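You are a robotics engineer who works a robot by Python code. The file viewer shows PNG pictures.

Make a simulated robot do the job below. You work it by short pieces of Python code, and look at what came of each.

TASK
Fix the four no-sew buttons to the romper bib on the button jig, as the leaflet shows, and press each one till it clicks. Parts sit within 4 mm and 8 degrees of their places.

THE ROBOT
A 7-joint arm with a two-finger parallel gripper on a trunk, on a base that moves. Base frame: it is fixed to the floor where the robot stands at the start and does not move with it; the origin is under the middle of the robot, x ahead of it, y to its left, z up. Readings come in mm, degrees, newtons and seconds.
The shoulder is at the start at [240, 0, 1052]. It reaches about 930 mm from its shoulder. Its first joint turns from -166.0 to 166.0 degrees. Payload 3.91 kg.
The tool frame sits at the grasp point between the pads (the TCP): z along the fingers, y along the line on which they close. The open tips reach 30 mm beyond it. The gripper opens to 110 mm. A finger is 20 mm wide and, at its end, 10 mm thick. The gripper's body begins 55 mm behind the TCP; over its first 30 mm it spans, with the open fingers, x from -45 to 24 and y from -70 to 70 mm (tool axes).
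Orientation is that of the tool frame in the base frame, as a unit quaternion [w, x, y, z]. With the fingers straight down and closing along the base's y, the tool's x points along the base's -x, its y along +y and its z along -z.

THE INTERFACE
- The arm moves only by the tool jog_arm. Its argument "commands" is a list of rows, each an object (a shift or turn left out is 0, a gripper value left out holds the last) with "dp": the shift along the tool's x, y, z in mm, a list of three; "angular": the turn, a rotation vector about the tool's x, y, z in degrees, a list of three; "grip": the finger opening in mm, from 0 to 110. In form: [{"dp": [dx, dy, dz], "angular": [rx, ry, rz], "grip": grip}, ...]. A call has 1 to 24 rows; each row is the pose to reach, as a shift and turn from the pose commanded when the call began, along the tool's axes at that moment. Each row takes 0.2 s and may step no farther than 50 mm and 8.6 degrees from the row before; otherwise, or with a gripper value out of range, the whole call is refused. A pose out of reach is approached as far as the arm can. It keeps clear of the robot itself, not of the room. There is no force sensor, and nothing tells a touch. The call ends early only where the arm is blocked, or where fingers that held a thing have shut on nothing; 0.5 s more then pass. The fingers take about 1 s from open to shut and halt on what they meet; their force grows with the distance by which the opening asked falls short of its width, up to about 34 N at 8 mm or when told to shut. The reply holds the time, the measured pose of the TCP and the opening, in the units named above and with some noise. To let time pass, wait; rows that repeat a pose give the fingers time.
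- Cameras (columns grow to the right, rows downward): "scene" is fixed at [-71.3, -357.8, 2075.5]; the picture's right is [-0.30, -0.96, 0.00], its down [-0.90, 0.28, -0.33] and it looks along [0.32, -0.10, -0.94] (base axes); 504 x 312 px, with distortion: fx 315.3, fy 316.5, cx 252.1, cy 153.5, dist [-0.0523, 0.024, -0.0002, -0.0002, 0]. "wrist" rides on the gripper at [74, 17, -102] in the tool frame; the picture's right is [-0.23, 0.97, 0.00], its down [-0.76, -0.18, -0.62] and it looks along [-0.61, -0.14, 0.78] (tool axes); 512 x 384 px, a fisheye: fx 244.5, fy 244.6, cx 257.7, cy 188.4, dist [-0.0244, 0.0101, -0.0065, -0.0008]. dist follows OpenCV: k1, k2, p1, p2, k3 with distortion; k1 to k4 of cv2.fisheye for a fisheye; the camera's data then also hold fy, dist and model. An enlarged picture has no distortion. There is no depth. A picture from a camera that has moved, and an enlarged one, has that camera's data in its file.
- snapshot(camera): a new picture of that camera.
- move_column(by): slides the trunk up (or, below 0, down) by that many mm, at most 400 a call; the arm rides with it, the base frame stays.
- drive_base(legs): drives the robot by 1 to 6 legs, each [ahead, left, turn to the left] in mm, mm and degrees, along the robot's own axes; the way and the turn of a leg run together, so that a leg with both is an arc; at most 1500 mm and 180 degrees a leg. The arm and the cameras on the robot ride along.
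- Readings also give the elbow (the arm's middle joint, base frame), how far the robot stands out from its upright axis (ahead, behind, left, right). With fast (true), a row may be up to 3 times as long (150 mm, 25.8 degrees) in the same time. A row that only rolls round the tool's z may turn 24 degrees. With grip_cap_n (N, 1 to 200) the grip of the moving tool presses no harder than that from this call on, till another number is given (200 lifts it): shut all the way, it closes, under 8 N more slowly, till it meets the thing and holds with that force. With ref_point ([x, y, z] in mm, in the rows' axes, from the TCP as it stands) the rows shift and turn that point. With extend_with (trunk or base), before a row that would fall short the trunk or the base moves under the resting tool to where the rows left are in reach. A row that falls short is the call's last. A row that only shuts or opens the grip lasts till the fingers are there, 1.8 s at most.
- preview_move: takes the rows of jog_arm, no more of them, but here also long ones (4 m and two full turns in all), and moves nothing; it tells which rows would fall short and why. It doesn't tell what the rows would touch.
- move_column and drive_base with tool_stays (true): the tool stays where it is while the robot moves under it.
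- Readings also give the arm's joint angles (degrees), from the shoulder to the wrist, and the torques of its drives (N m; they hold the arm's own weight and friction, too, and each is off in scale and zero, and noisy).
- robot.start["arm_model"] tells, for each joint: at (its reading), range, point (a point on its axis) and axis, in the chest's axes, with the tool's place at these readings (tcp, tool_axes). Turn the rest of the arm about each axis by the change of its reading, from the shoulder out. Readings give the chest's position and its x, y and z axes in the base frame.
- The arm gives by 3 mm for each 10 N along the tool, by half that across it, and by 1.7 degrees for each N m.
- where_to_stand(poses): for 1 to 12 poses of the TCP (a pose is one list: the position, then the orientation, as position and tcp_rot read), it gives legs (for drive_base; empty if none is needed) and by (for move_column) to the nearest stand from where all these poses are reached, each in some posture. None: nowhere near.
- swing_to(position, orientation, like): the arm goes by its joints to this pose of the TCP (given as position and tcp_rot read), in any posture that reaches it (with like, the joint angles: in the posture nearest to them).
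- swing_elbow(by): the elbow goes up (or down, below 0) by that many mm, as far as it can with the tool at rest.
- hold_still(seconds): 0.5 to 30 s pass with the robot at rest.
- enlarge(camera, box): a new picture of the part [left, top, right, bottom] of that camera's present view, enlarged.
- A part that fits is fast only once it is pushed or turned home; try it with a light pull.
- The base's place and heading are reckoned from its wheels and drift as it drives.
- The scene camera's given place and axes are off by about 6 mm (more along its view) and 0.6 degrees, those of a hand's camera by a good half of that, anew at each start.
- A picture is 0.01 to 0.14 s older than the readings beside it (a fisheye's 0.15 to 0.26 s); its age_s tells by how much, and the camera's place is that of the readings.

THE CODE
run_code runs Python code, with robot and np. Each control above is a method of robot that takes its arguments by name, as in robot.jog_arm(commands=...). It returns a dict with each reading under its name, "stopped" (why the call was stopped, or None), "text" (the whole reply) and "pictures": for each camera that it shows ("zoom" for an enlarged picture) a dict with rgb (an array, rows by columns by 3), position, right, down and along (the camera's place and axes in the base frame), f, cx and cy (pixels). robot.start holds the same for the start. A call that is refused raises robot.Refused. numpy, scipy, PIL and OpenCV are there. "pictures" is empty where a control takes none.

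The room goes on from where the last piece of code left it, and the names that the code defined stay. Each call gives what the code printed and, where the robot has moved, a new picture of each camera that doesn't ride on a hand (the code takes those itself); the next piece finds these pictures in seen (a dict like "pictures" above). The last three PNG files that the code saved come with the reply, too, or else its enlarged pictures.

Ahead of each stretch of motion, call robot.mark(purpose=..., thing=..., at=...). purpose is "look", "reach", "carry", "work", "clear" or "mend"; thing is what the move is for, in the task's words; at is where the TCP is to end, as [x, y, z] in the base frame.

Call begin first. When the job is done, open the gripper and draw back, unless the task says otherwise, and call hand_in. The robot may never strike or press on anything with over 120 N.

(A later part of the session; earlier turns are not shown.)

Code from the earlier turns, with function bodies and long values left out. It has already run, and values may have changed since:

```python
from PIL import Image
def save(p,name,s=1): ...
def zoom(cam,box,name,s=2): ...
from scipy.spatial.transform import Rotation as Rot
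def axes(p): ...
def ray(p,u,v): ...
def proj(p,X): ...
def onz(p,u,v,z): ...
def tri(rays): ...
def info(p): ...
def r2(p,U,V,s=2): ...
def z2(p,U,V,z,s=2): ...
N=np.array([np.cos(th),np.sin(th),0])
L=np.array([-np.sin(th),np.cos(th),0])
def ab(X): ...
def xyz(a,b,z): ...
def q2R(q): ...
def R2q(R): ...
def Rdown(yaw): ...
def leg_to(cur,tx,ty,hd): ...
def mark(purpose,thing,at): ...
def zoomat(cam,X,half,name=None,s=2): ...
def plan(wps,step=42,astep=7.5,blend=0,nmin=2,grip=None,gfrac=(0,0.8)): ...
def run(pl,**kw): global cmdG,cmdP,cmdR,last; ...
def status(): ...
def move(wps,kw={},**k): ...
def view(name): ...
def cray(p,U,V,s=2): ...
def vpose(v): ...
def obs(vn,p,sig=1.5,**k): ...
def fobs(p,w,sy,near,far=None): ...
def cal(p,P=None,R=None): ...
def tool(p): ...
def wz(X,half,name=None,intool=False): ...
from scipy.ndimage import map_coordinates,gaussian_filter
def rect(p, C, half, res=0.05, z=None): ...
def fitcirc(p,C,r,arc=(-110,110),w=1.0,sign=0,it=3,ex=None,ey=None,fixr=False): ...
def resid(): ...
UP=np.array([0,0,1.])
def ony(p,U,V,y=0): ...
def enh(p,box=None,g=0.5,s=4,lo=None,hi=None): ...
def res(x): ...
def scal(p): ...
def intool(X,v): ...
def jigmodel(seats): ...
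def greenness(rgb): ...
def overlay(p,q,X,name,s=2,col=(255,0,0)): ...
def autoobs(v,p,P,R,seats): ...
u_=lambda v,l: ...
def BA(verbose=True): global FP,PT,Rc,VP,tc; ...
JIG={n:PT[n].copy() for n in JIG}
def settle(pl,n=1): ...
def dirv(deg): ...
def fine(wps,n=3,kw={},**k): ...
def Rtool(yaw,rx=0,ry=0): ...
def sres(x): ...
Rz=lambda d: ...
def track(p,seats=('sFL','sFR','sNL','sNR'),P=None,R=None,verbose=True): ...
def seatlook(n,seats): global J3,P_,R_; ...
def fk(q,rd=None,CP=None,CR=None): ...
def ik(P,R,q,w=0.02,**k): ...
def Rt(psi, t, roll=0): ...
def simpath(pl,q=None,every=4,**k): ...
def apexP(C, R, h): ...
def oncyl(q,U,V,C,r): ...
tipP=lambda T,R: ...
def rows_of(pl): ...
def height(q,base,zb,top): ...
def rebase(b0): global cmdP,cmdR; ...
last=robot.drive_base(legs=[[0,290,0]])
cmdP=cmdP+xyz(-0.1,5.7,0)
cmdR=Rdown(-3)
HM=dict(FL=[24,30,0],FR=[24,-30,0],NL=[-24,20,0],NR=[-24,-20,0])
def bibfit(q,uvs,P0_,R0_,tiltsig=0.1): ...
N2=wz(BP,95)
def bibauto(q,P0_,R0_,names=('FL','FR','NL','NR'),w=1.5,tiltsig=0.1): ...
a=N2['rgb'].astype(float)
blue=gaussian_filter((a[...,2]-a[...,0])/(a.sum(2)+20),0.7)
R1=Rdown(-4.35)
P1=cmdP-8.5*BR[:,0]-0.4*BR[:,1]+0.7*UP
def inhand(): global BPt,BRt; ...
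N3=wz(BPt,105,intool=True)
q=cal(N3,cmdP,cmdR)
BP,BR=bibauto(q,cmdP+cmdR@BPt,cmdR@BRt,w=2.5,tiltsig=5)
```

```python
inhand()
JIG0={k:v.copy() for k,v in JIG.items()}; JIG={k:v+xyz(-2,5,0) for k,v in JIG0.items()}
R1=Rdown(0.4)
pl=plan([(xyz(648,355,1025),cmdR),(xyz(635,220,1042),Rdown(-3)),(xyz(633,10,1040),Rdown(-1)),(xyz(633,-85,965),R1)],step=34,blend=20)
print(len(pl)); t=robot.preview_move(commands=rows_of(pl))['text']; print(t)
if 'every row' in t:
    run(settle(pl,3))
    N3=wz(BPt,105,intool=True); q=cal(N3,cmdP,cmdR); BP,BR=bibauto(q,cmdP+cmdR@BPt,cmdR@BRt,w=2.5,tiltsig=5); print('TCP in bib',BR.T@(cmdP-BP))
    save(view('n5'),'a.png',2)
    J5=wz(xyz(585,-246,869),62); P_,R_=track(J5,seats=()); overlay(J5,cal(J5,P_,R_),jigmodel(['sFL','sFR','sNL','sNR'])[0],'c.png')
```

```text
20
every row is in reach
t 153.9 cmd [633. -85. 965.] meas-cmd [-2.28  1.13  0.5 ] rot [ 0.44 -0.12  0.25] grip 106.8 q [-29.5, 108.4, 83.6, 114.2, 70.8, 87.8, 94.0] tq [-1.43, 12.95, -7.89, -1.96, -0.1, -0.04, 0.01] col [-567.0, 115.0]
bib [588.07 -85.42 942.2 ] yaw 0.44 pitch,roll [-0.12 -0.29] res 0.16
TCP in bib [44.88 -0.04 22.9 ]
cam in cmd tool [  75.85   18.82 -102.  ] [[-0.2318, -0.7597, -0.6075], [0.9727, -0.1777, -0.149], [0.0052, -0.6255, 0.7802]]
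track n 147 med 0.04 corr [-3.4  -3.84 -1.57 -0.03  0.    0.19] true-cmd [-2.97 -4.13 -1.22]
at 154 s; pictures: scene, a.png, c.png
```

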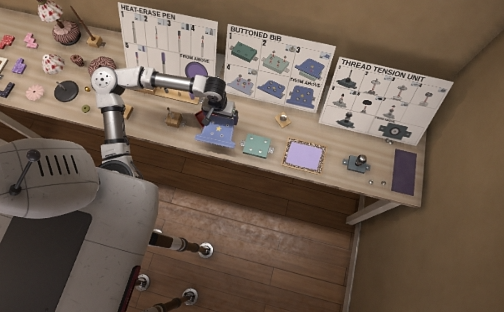

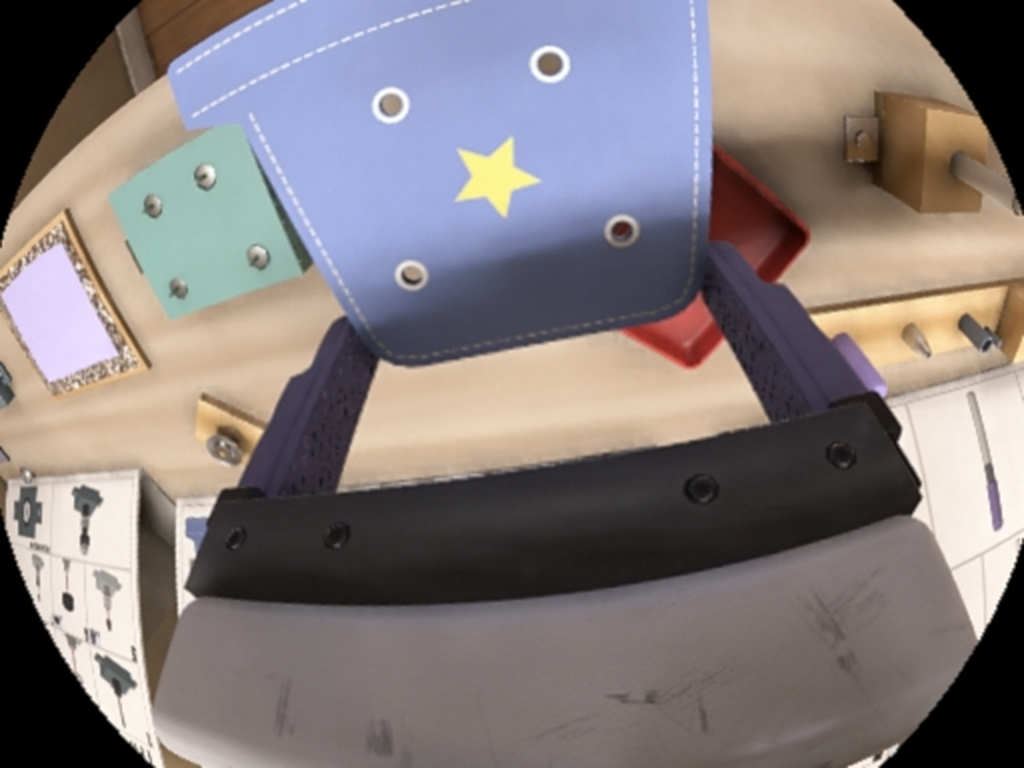

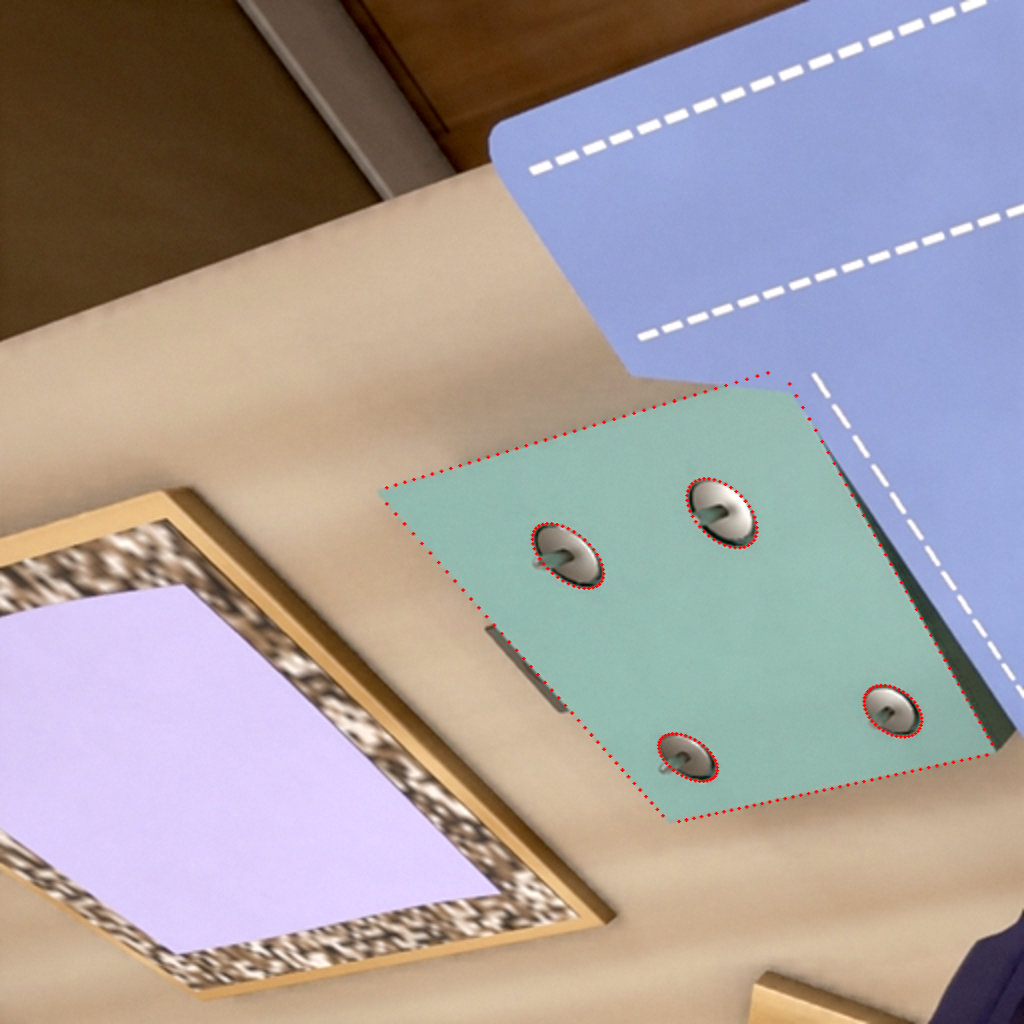

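```python
Pv,Rv=vpose(dict(rd=last,pic=J5)); dR=Rz(-0.19)
JIG={k:np.r_[(Pv+dR@(v-P_))[:2],870.0] for k,v in JIG.items()}
JC=sum(JIG[n] for n in ['sFL','sFR','sNL','sNR'])/4; ey=JIG['sFL']-JIG['sFR']+JIG['sNL']-JIG['sNR']; jyaw=np.degrees(np.arctan2(-ey@N,ey@L)); print(ab(JC),jyaw)
inhand(); R1=Rdown(jyaw+0.1)
P1=JC-0.5*N+17*UP-R1@BPt
mark('carry','romper bib onto the pins in the jig',P1-14*UP)
fine([(P1+26*UP+12*L,R1),(P1,R1)],step=26,blend=8)
N3=wz(BPt,105,intool=True); q=cal(N3,cmdP,cmdR); BP,BR=bibauto(q,cmdP+cmdR@BPt,cmdR@BRt,w=2.5,tiltsig=5)
def holes():
    global HZ
    HZ={};A=Image.new('RGB',(1024,1024))
    for i,n in enumerate(['NR','NL','FR','FL']):
        X=BPt+BRt@np.array(HM[n],float); p=wz(X,30,intool=True); HZ[n]=p
        q=cal(p,cmdP,cmdR); im=rect(q,cmdP+cmdR@X,6.4,res=0.025); im=(np.clip(im/255.,0,1)**0.55*255).astype(np.uint8)
        A.paste(Image.fromarray(im),{'FL':(0,0),'FR':(512,0),'NL':(0,512),'NR':(512,512)}[n])
    A.save('b.png')
holes(); save(view('n6'),'a.png',2)
S14=zoom('scene',[222,120,297,172],'c.png');
```

```text
[ 586.09 -241.01  870.  ] -0.626470015331376
t 156.4 cmd [ 630.52 -241.32  909.8 ] meas-cmd [-1.41 -0.85  0.1 ] rot [ 0.32 -0.57  0.16] grip 106.8 q [-3.1, 104.2, 93.8, 96.2, 76.7, 84.5, 88.3] tq [-1.28, 16.45, -8.66, -1.47, -0.01, -0.09, 0.0] col [-567.0, 115.0]
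bib [ 585.59 -241.01  887.01] yaw -0.49 pitch,roll [-0.12 -0.29] res 0.15
cam in cmd tool [  77.57   16.89 -101.5 ] [[-0.2326, -0.755, -0.613], [0.9726, -0.178, -0.1498], [0.004, -0.6311, 0.7757]]
at 156 s; pictures: scene, b.png, a.png, c.png
```

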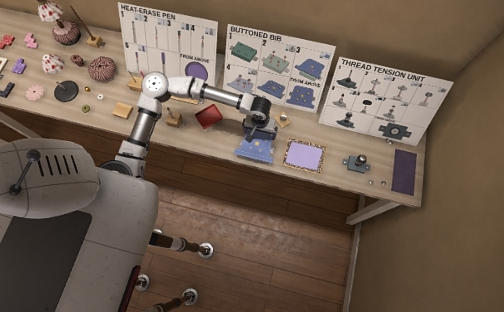

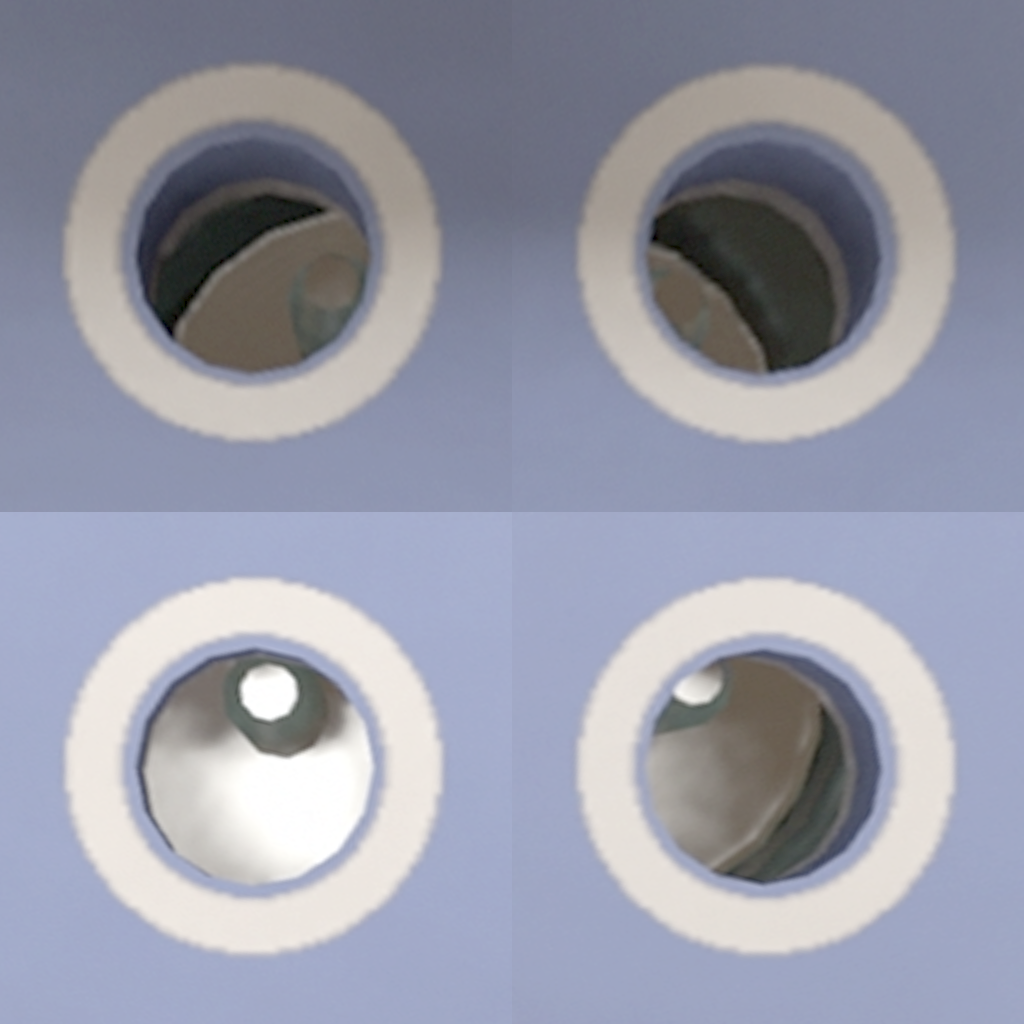

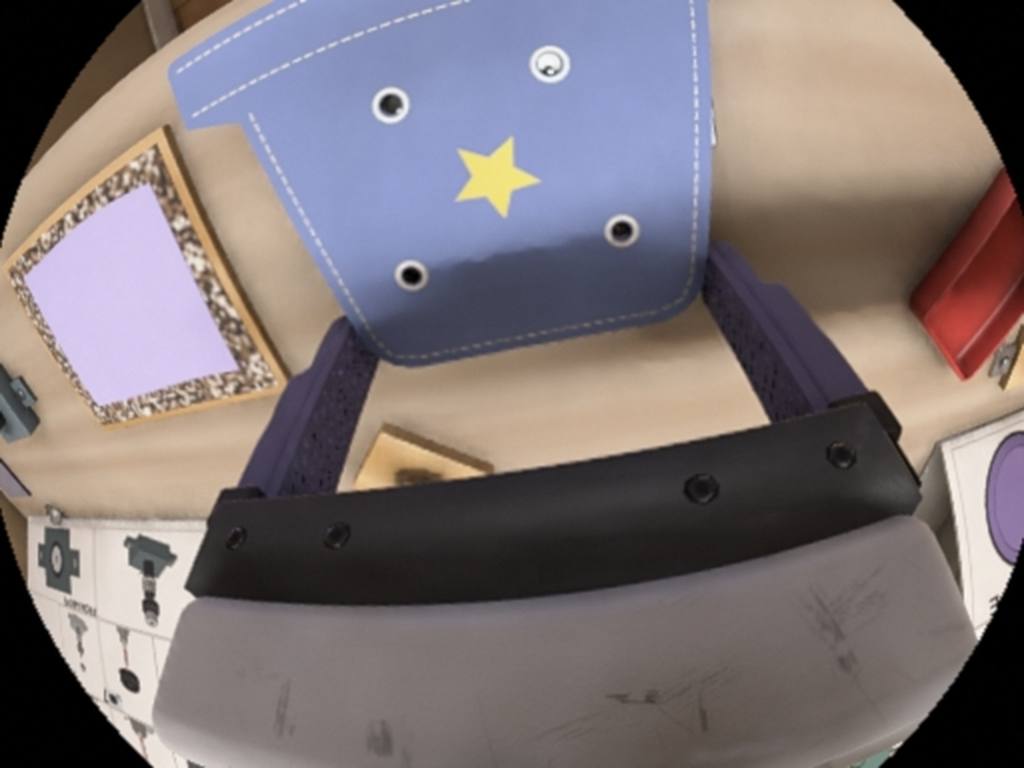

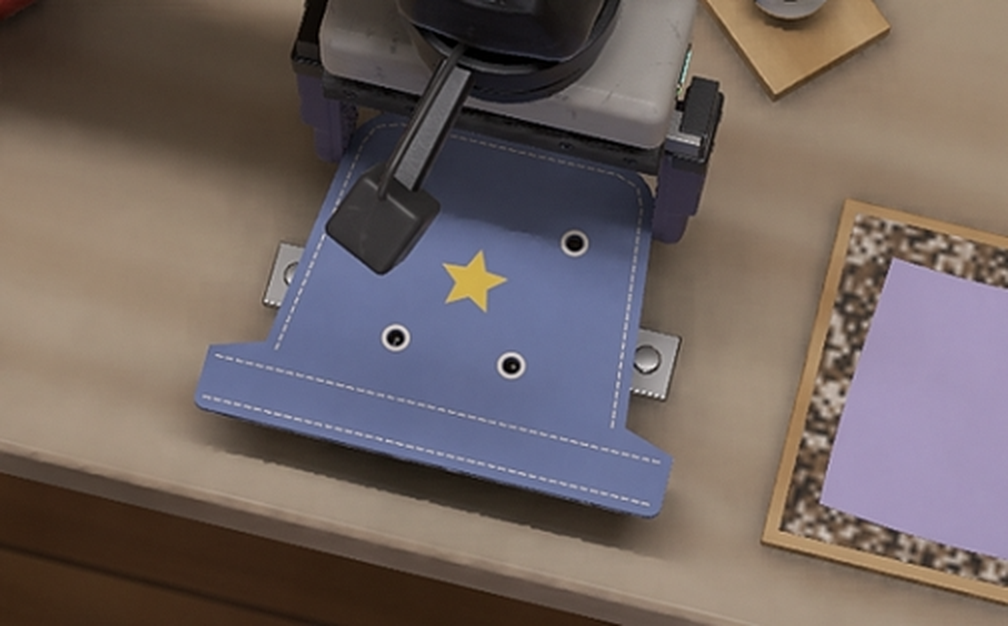

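```python
fine([(cmdP+xyz(2.2,-0.3,-3.5),cmdR)],step=3)
holes()
```

```text
t 157.9 cmd [ 632.72 -241.62  906.3 ] meas-cmd [-1.99  0.44  1.6 ] rot [ 0.32 -0.57  0.16] grip 106.8 q [-3.1, 104.0, 94.0, 96.0, 76.9, 84.4, 88.6] tq [-1.28, 17.35, -8.41, -0.99, 0.03, -0.14, -0.08] col [-567.0, 115.0]
at 158 s; pictures: scene, b.png
```

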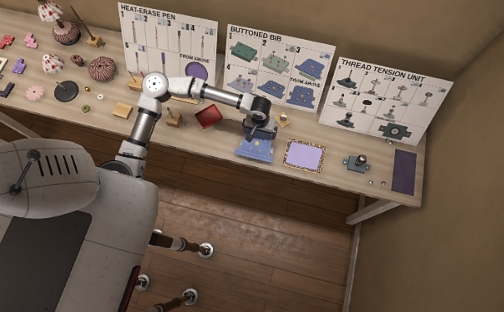

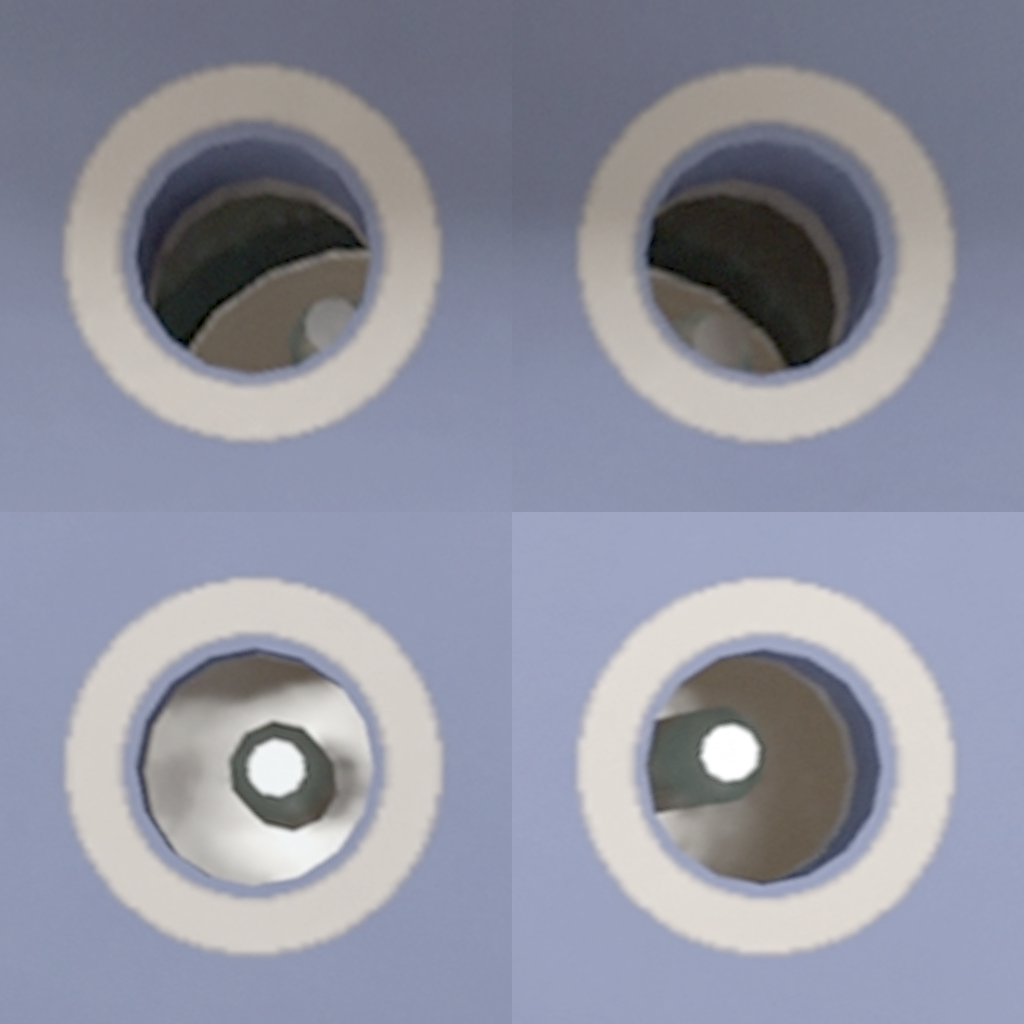

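```python
fine([(cmdP+xyz(0.3,-0.3,-10.8),cmdR)],step=2.6,n=2)
holes()
N3=wz(BPt,105,intool=True); q=cal(N3,cmdP,cmdR); BP,BR=bibauto(q,cmdP+cmdR@BPt,cmdR@BRt,w=2.5,tiltsig=5)
```

```text
t 159.8 cmd [ 633.02 -241.92  895.5 ] meas-cmd [ 0.05 -1.    1.  ] rot [ 0.05 -0.25  0.27] grip 106.8 q [-2.8, 103.1, 94.9, 95.7, 77.6, 83.8, 88.6] tq [-0.73, 16.71, -8.3, -1.24, -0.08, -0.06, 0.0] col [-567.0, 115.0]
  doubtful NL 2.8215450801335544 0.01832968421270209
  doubtful NR 2.6235896518523667 0.07435390581699552
bib [ 588.05 -241.63  871.93] yaw -0.44 pitch,roll [ 1.98 -0.18] res 0.37
at 160 s; pictures: scene, b.png
```

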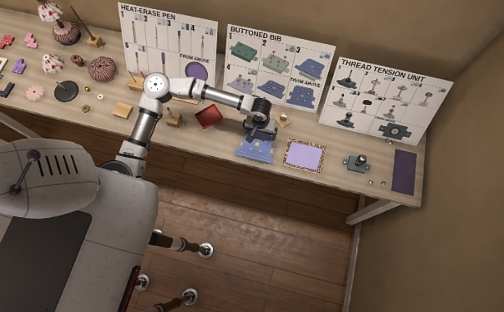

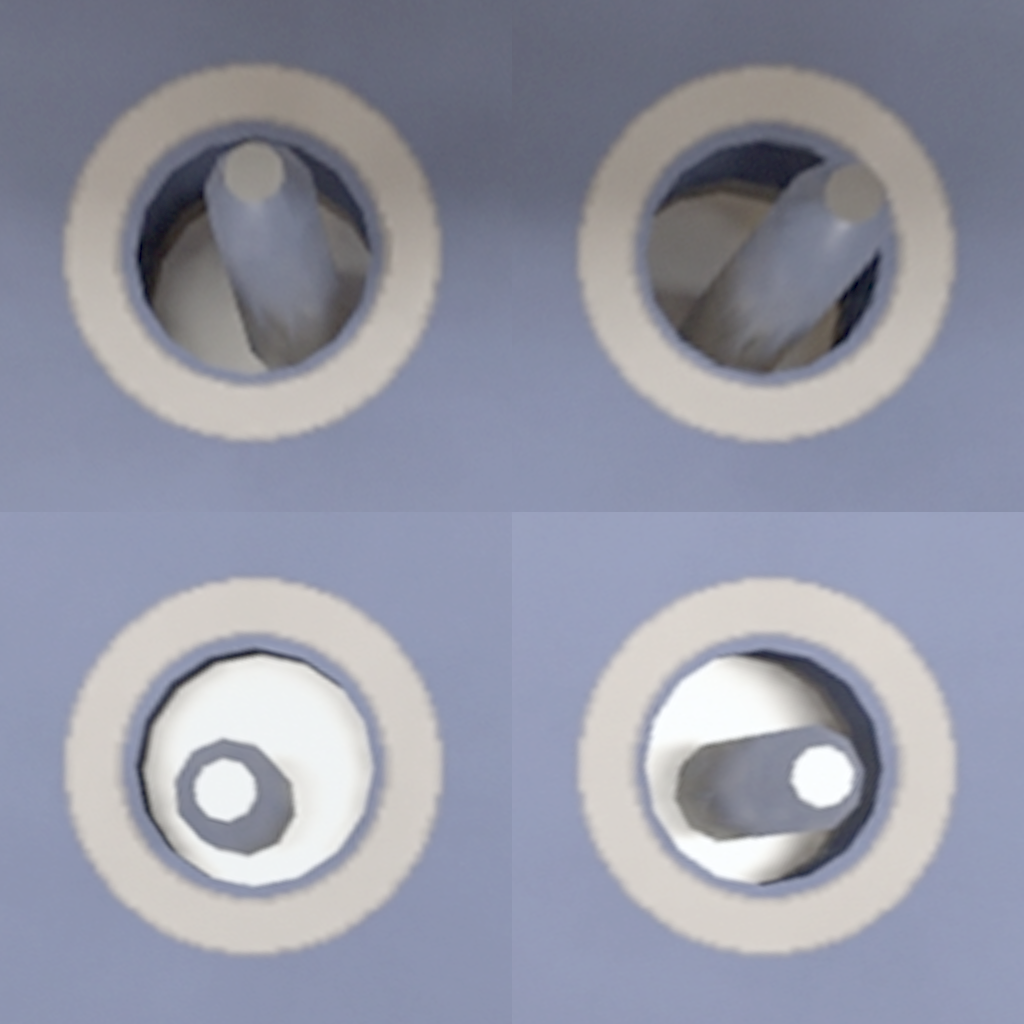

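```python
P1=cmdP+xyz(-0.3,0,-0.7)
run([(P1,cmdR,None),(P1,cmdR,110)])
mark('clear','romper bib on the jig',cmdP+xyz(12,0,60))
fine([(cmdP+xyz(14,0,0),cmdR),(cmdP+xyz(14,0,25),cmdR),(cmdP+xyz(0,0,75),cmdR)],step=18,blend=2,n=2)
N4=wz(JC,95); enh(N4,s=2,g=0.9).save('a.png')
S14=zoom('scene',[222,120,297,172],'b.png'); S15=zoom('scene',[345,130,435,200],'c.png');
```

```text
t 160.9 cmd [ 632.72 -241.92  894.8 ] meas-cmd [-0.33 -0.83  0.8 ] rot [ 0.05 -0.25  0.27] grip 110.2 q [-2.7, 103.1, 95.0, 95.6, 77.6, 83.8, 88.6] tq [-1.65, 16.72, -8.88, -1.14, 0.12, -0.14, -0.09] col [-567.0, 115.0]
t 163.0 cmd [ 632.72 -241.92  969.8 ] meas-cmd [-2.15 -0.53  0.9 ] rot [ 0.05 -0.25  0.27] grip 110.2 q [-3.1, 108.2, 89.1, 93.2, 72.0, 89.7, 90.1] tq [-0.5, 17.55, -8.55, -1.91, -0.07, -0.09, -0.08] col [-567.0, 115.0]
at 163 s; pictures: scene, a.png, b.png, c.png
```

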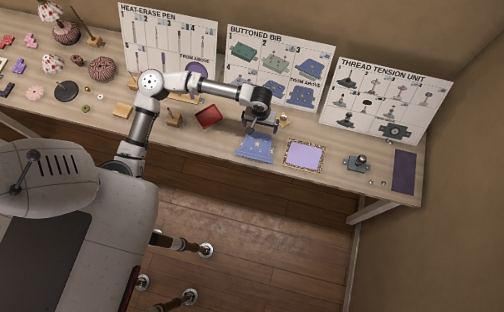

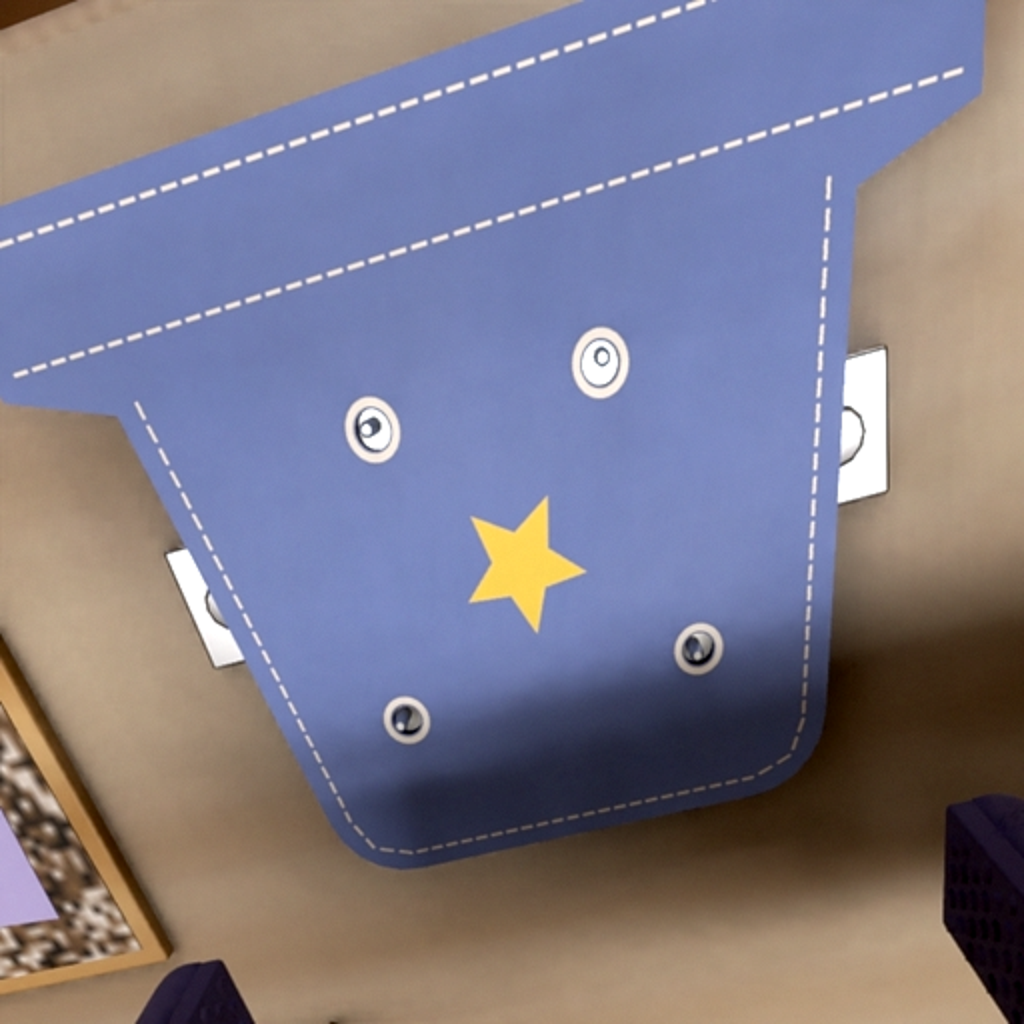

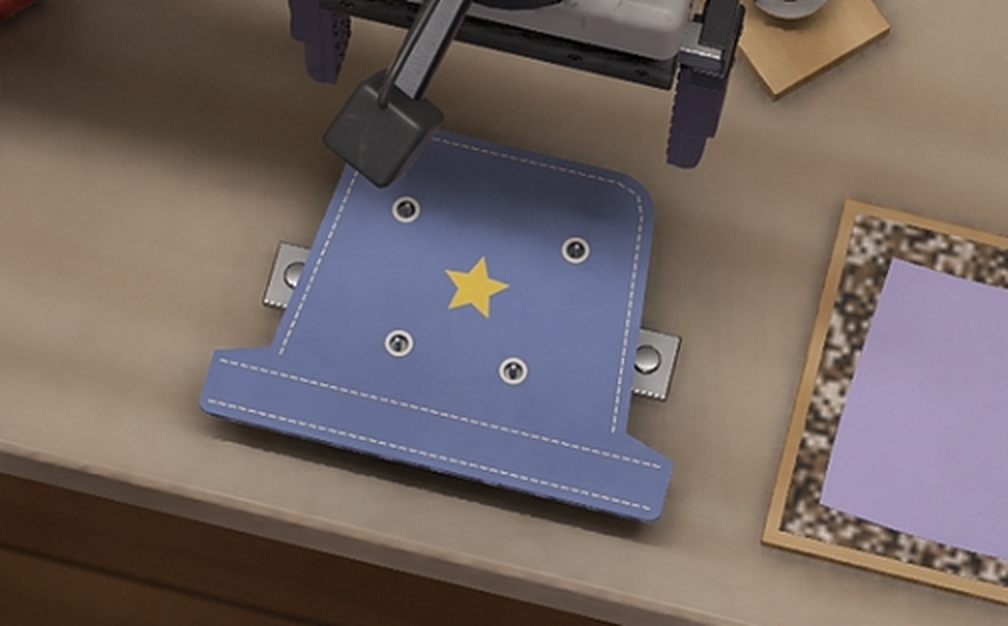

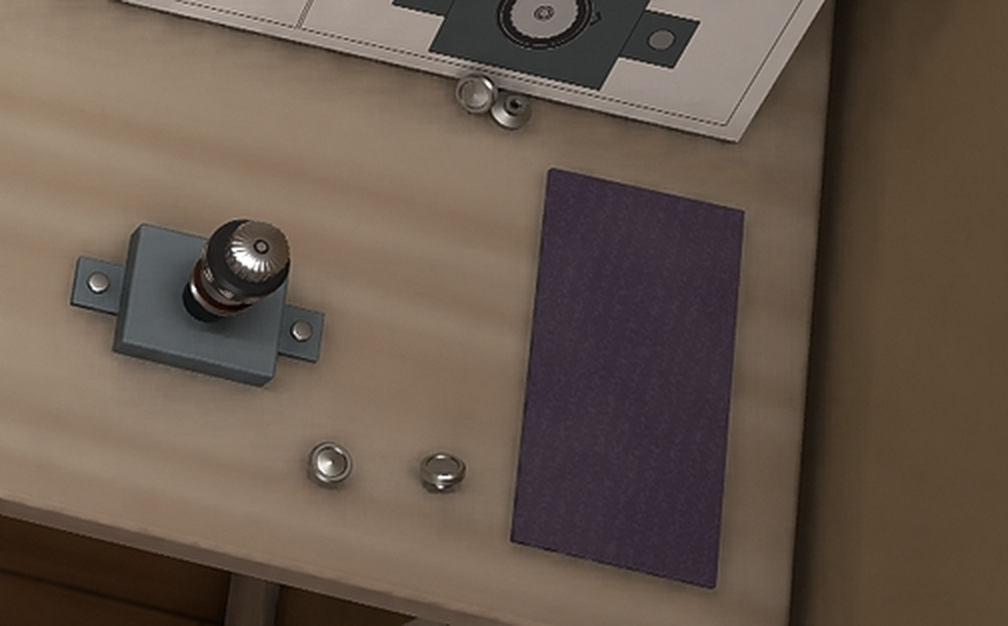

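```python
CU=z2(scal(S15),331,463,859.5); CT=z2(scal(S15),443,468,858); print(ab(CU),ab(CT))
MF=[z2(scal(S15),*uv,853.4) for uv in [(512,541),(715,587),(744,211),(549,168)]]; print('mat',[ab(x) for x in MF],ab(np.mean(MF,0)))
mark('reach','first button cap',CU+25*UP)
move([(xyz(612,-240,1005),cmdR),(xyz(555,-225,1010),Rdown(0))],step=40,blend=15,grip=34)
b0=dict(last); e0=np.array(last['position'])-cmdP
last=robot.drive_base(legs=[[0,-522,0]]); print(last['text'])
dR=q2R(last['tcp_rot'])@q2R(b0['tcp_rot']).T; cmdR=Rz(Rot.from_matrix(dR).as_rotvec(degrees=True)[2])@cmdR; cmdP=np.array(last['position'])-e0; status()
p=view('c0'); save(p,'a.png',2)
C0z=wz(xyz(570,-760,855),60); enh(C0z,s=2,g=0.8).save('b.png')
```

```text
[ 547.7  -732.84  859.5 ] [ 558.18 -782.67  858.  ]
mat [array([ 533.52, -817.97,  853.4 ]), array([ 534.51, -908.02,  853.4 ]), array([ 718.13, -907.94,  853.4 ]), array([ 717.55, -817.34,  853.4 ])] [ 625.93 -862.82  853.4 ]
t 164.6 cmd [ 555. -225. 1010.] meas-cmd [-0.82 -0.29  0.5 ] rot [ 0.35 -0.45  0.07] grip 33.9 q [-5.6, 110.4, 80.9, 104.9, 68.4, 92.9, 78.1] tq [-0.03, 13.67, -7.94, -2.02, -0.08, -0.05, -0.02] col [-567.0, 115.0]
clock: 169.4
position: [67.1, -944.5, 1009.6]
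tcp_rot: [0.003, 0.273, 0.962, -0.002]
grip_width: 33.9
joint angles: [-5.6, 110.4, 80.9, 104.9, 68.4, 92.9, 78.1]
joint torques: [-0.99, 14.12, -8.1, -1.57, 0.04, -0.13, -0.07]
elbow: [288.0, -660.6, 1185.0]
trunk travel left (down, up): [-567.0, 115.0]
robot x, y, heading: [-204.4, -353.3, -32.2]
stands out: [645.0, 340.0, 340.0, 417.0]
chest position: [-81.0, -426.2, 1051.9]
chest axes: [[0.8489, -0.5286, 0.0], [0.5286, 0.8489, -0.0002], [0.0001, 0.0002, 1.0]]
t 169.4 cmd [ 548.16 -772.36 1009.1 ] meas-cmd [-0.82 -0.29  0.5 ] rot [ 0.13 -0.39  0.07] grip 33.9 q [-5.6, 110.4, 80.9, 104.9, 68.4, 92.9, 78.1] tq [-0.99, 14.12, -8.1, -1.57, 0.04, -0.13, -0.07] col [-567.0, 115.0]
cam in cmd tool [  76.98   17.76 -102.3 ] [[-0.2269, -0.7581, -0.6114], [0.9739, -0.1756, -0.1437], [0.0016, -0.628, 0.7782]]
at 169 s; pictures: scene, a.png, b.png
```

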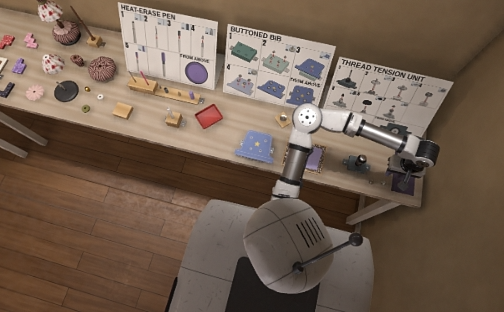

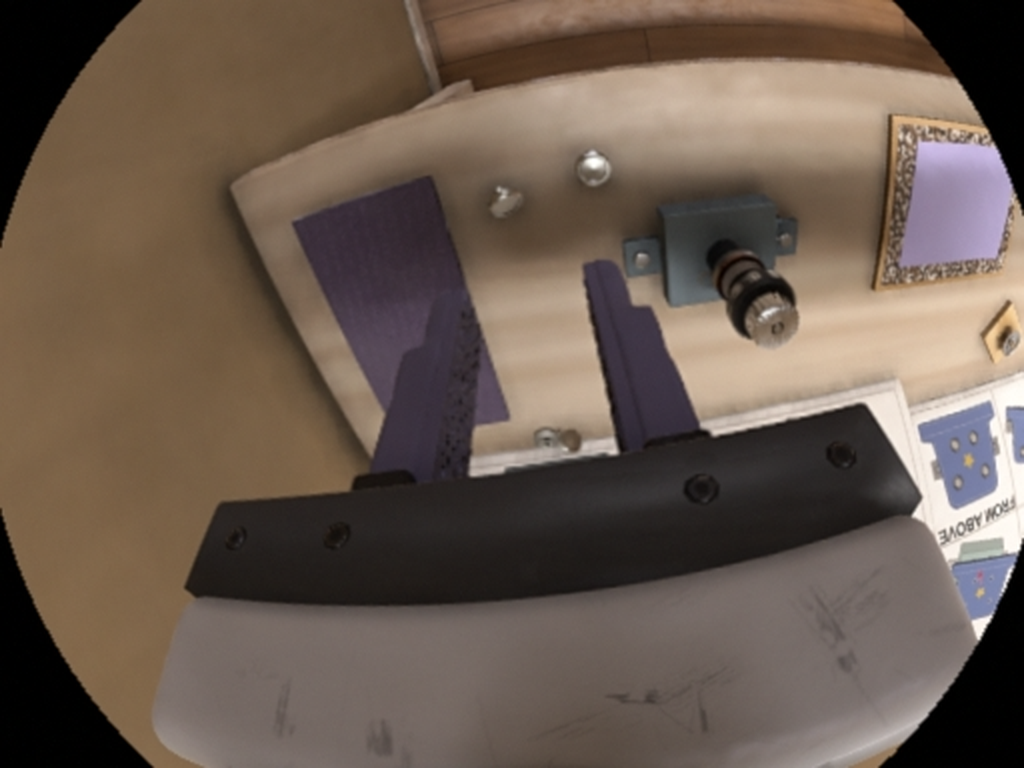

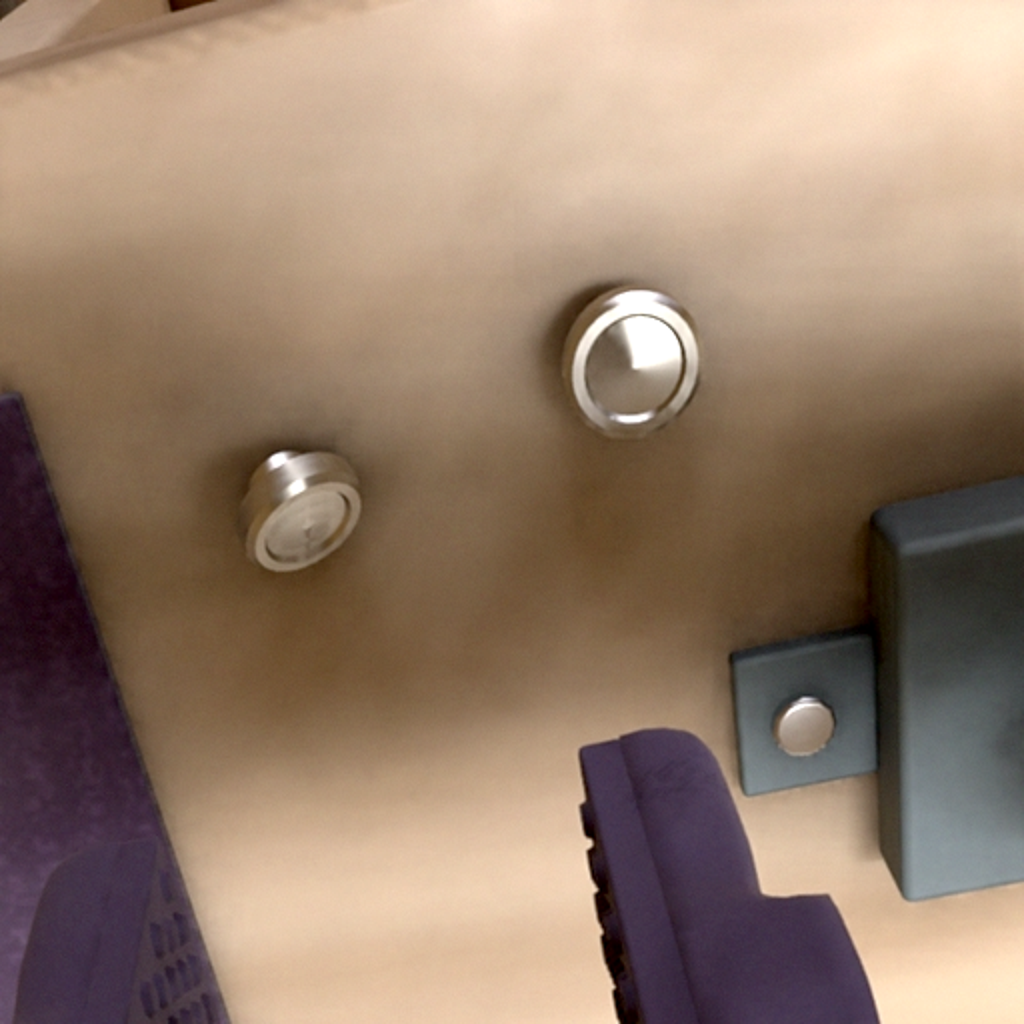

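```python
q=cal(C0z); cu=z2(q,635,366,859.5); OFF=cu-CU; print(ab(cu),ab(OFF),ab(z2(q,20,396,853.4)-MF[0]))
R1=Rdown(20); P1=cu-R1@np.array([2,0,24.])
mark('reach','first button cap',P1)
fine([(P1+70*UP-5*L,R1),(P1+16*UP,R1)],step=32,blend=10,grip=29)
C1z=wz(cu,42); enh(C1z,s=2,g=0.8).save('b.png'); 
def capfit(q,c,w=2.0):
    c,r,e=fitcirc(q,c-0.9*UP,9.55,arc=(-100,100),ex=-cmdR[:,0],ey=cmdR[:,1],w=w,it=4); return c+0.9*UP,r,e
c,r,e=capfit(cal(C1z),cu);print(ab(c),r,e)
```

```text
[ 543.65 -735.13  859.5 ] [-4.05 -2.28  0.  ] [-4.55 -1.62 -0.  ]
t 171.5 cmd [ 545.53 -734.44  899.5 ] meas-cmd [-1.   -0.62  0.4 ] rot [ 0.22 -0.14  0.11] grip 29.1 q [-11.3, 105.5, 91.5, 116.1, 76.8, 81.9, 55.6] tq [-0.82, 14.23, -7.77, -1.33, -0.04, -0.16, -0.03] col [-567.0, 115.0]
[ 543.37 -735.42  859.5 ] 8.28205088550956 0.12830831528047337
at 172 s; pictures: scene, b.png
```

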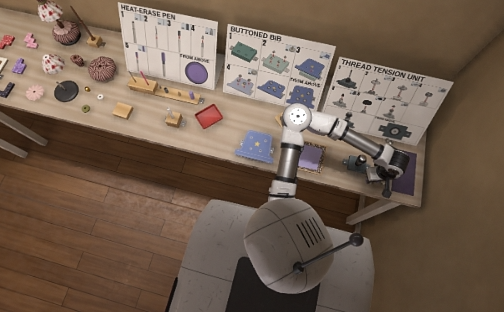

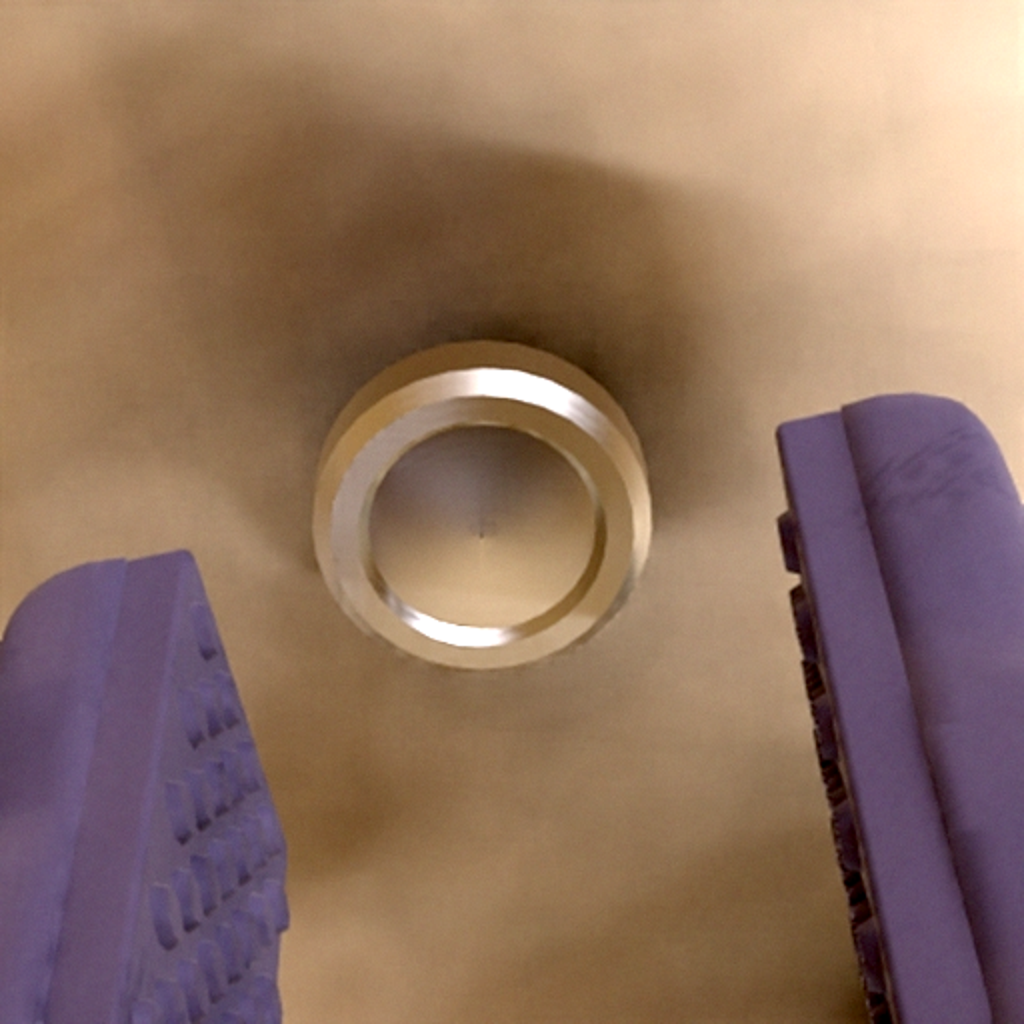

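```python
print(ab(cmdP),OFF,cu,ab(cu),ab(P1))
```

```text
[ 545.53 -734.44  899.5 ] [-4.64  0.15  0.  ] [  83.41 -910.5   859.5 ] [ 543.65 -735.13  859.5 ] [ 545.53 -734.44  883.5 ]
at 172 s; pictures: none, as the robot has not moved
```

```python
p=wz(cu,60); enh(p,s=2,g=.7).save('C1z.png'); C1z=p
p0=robot.snapshot(camera='wrist')['pictures']['wrist']; enh(p0,s=2,g=.7).save('C1.png')
zoom('scene',[345,130,435,200],'S.png')
print(proj(cal(p),cu)*2)
status()
```

```text
[[506.22 549.25]]
t 171.5 cmd [ 545.53 -734.44  899.5 ] meas-cmd [-1.   -0.62  0.4 ] rot [ 0.22 -0.14  0.11] grip 29.1 q [-11.3, 105.5, 91.5, 116.1, 76.8, 81.9, 55.6] tq [-0.82, 14.23, -7.77, -1.33, -0.04, -0.16, -0.03] col [-567.0, 115.0]
at 172 s; pictures: C1z.png, C1.png, S.png
```

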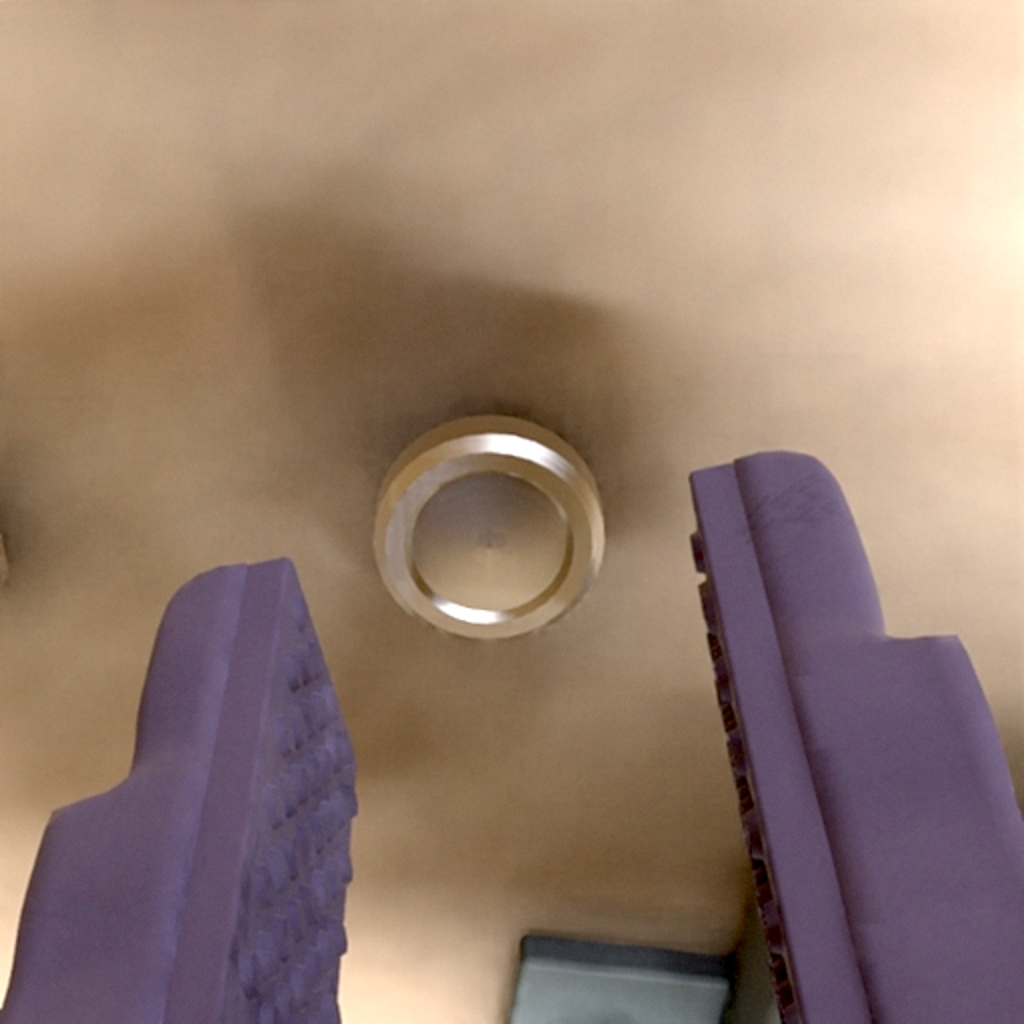

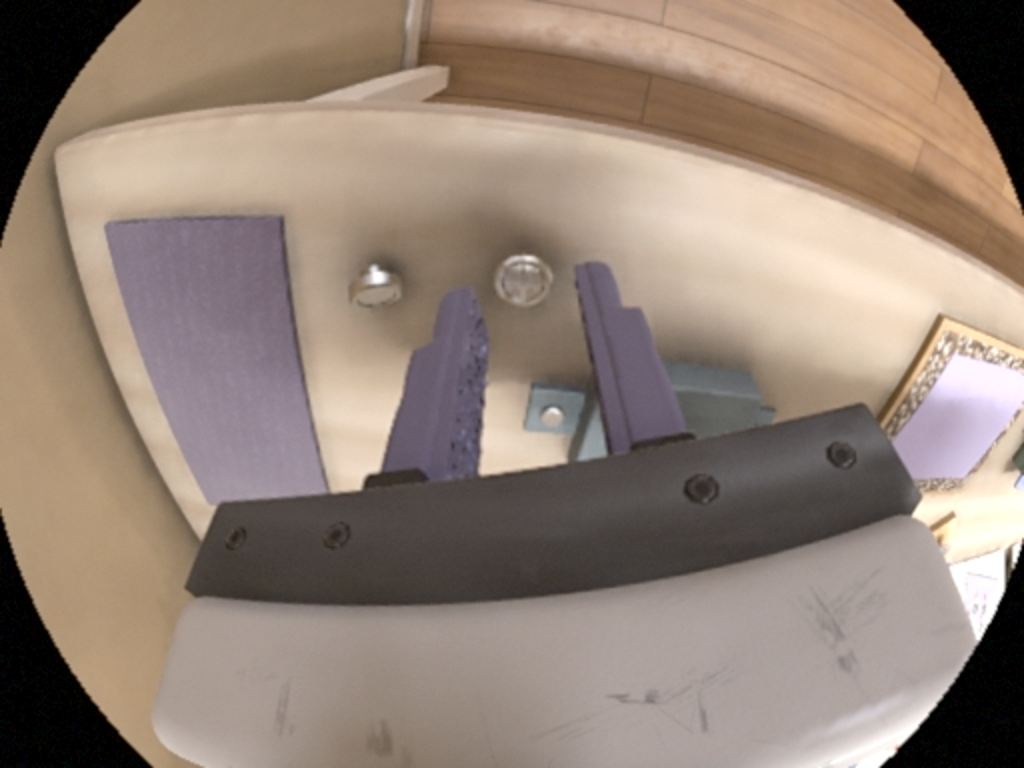

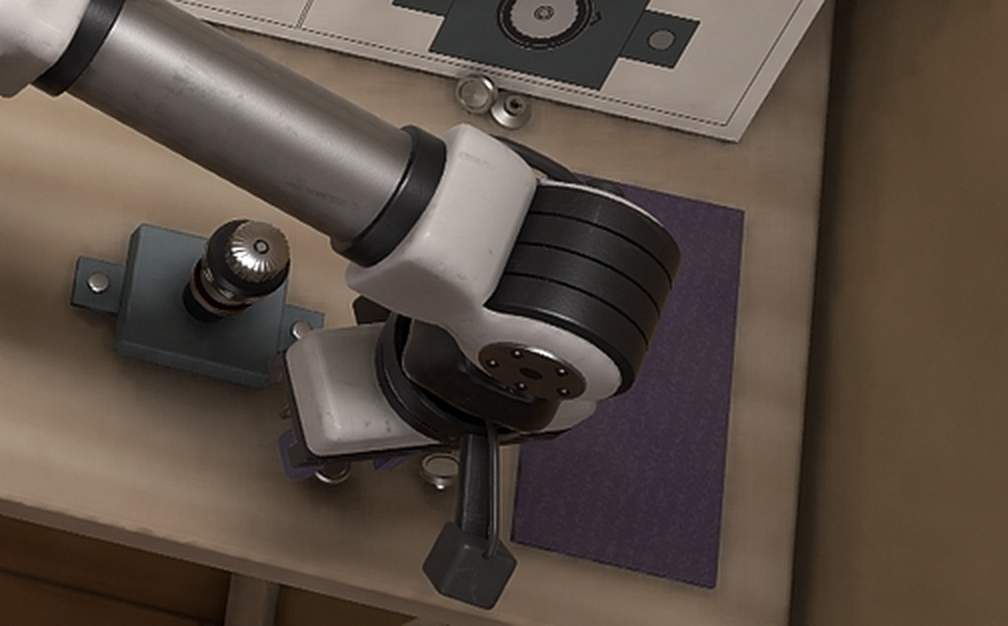

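```python
q=cal(C1z)
c=z2(q,490,535.5,858.6); print(ab(c))
def capfit2(q,c,R=None,w=0.6,ex=None,ey=None):
    # c: centre of rim's upper edge (0.9 below the face); fits far half silhouette
    ex=-cmdR[:,0] if ex is None else ex; ey=cmdR[:,1] if ey is None else ey
    return fitcirc(q,c,9.55,arc=(-95,95),ex=ex,ey=ey,w=w,it=3)
c2,r,e=capfit2(q,c); print(ab(c2),r,e)
P,R=vpose(dict(rd=last,pic=C1z)); print(R.T@(c2-P))
an=np.radians(np.arange(0,360,10)); 
ring=lambda c,r,ex=N,ey=L: c+r*(np.cos(an)[:,None]*ex+np.sin(an)[:,None]*ey)
overlay(C1z,q,np.vstack([ring(c2,9.55),ring(c2-4*UP,9.55),ring(c2+.9*UP,7.2)]),'o.png')
```

```text
[ 543.  -736.6  858.6]
[ 543.12 -736.79  858.6 ] 9.59139946630688 0.08140382491869147
[ 1.99 -1.54 41.6 ]
at 172 s; pictures: o.png
```

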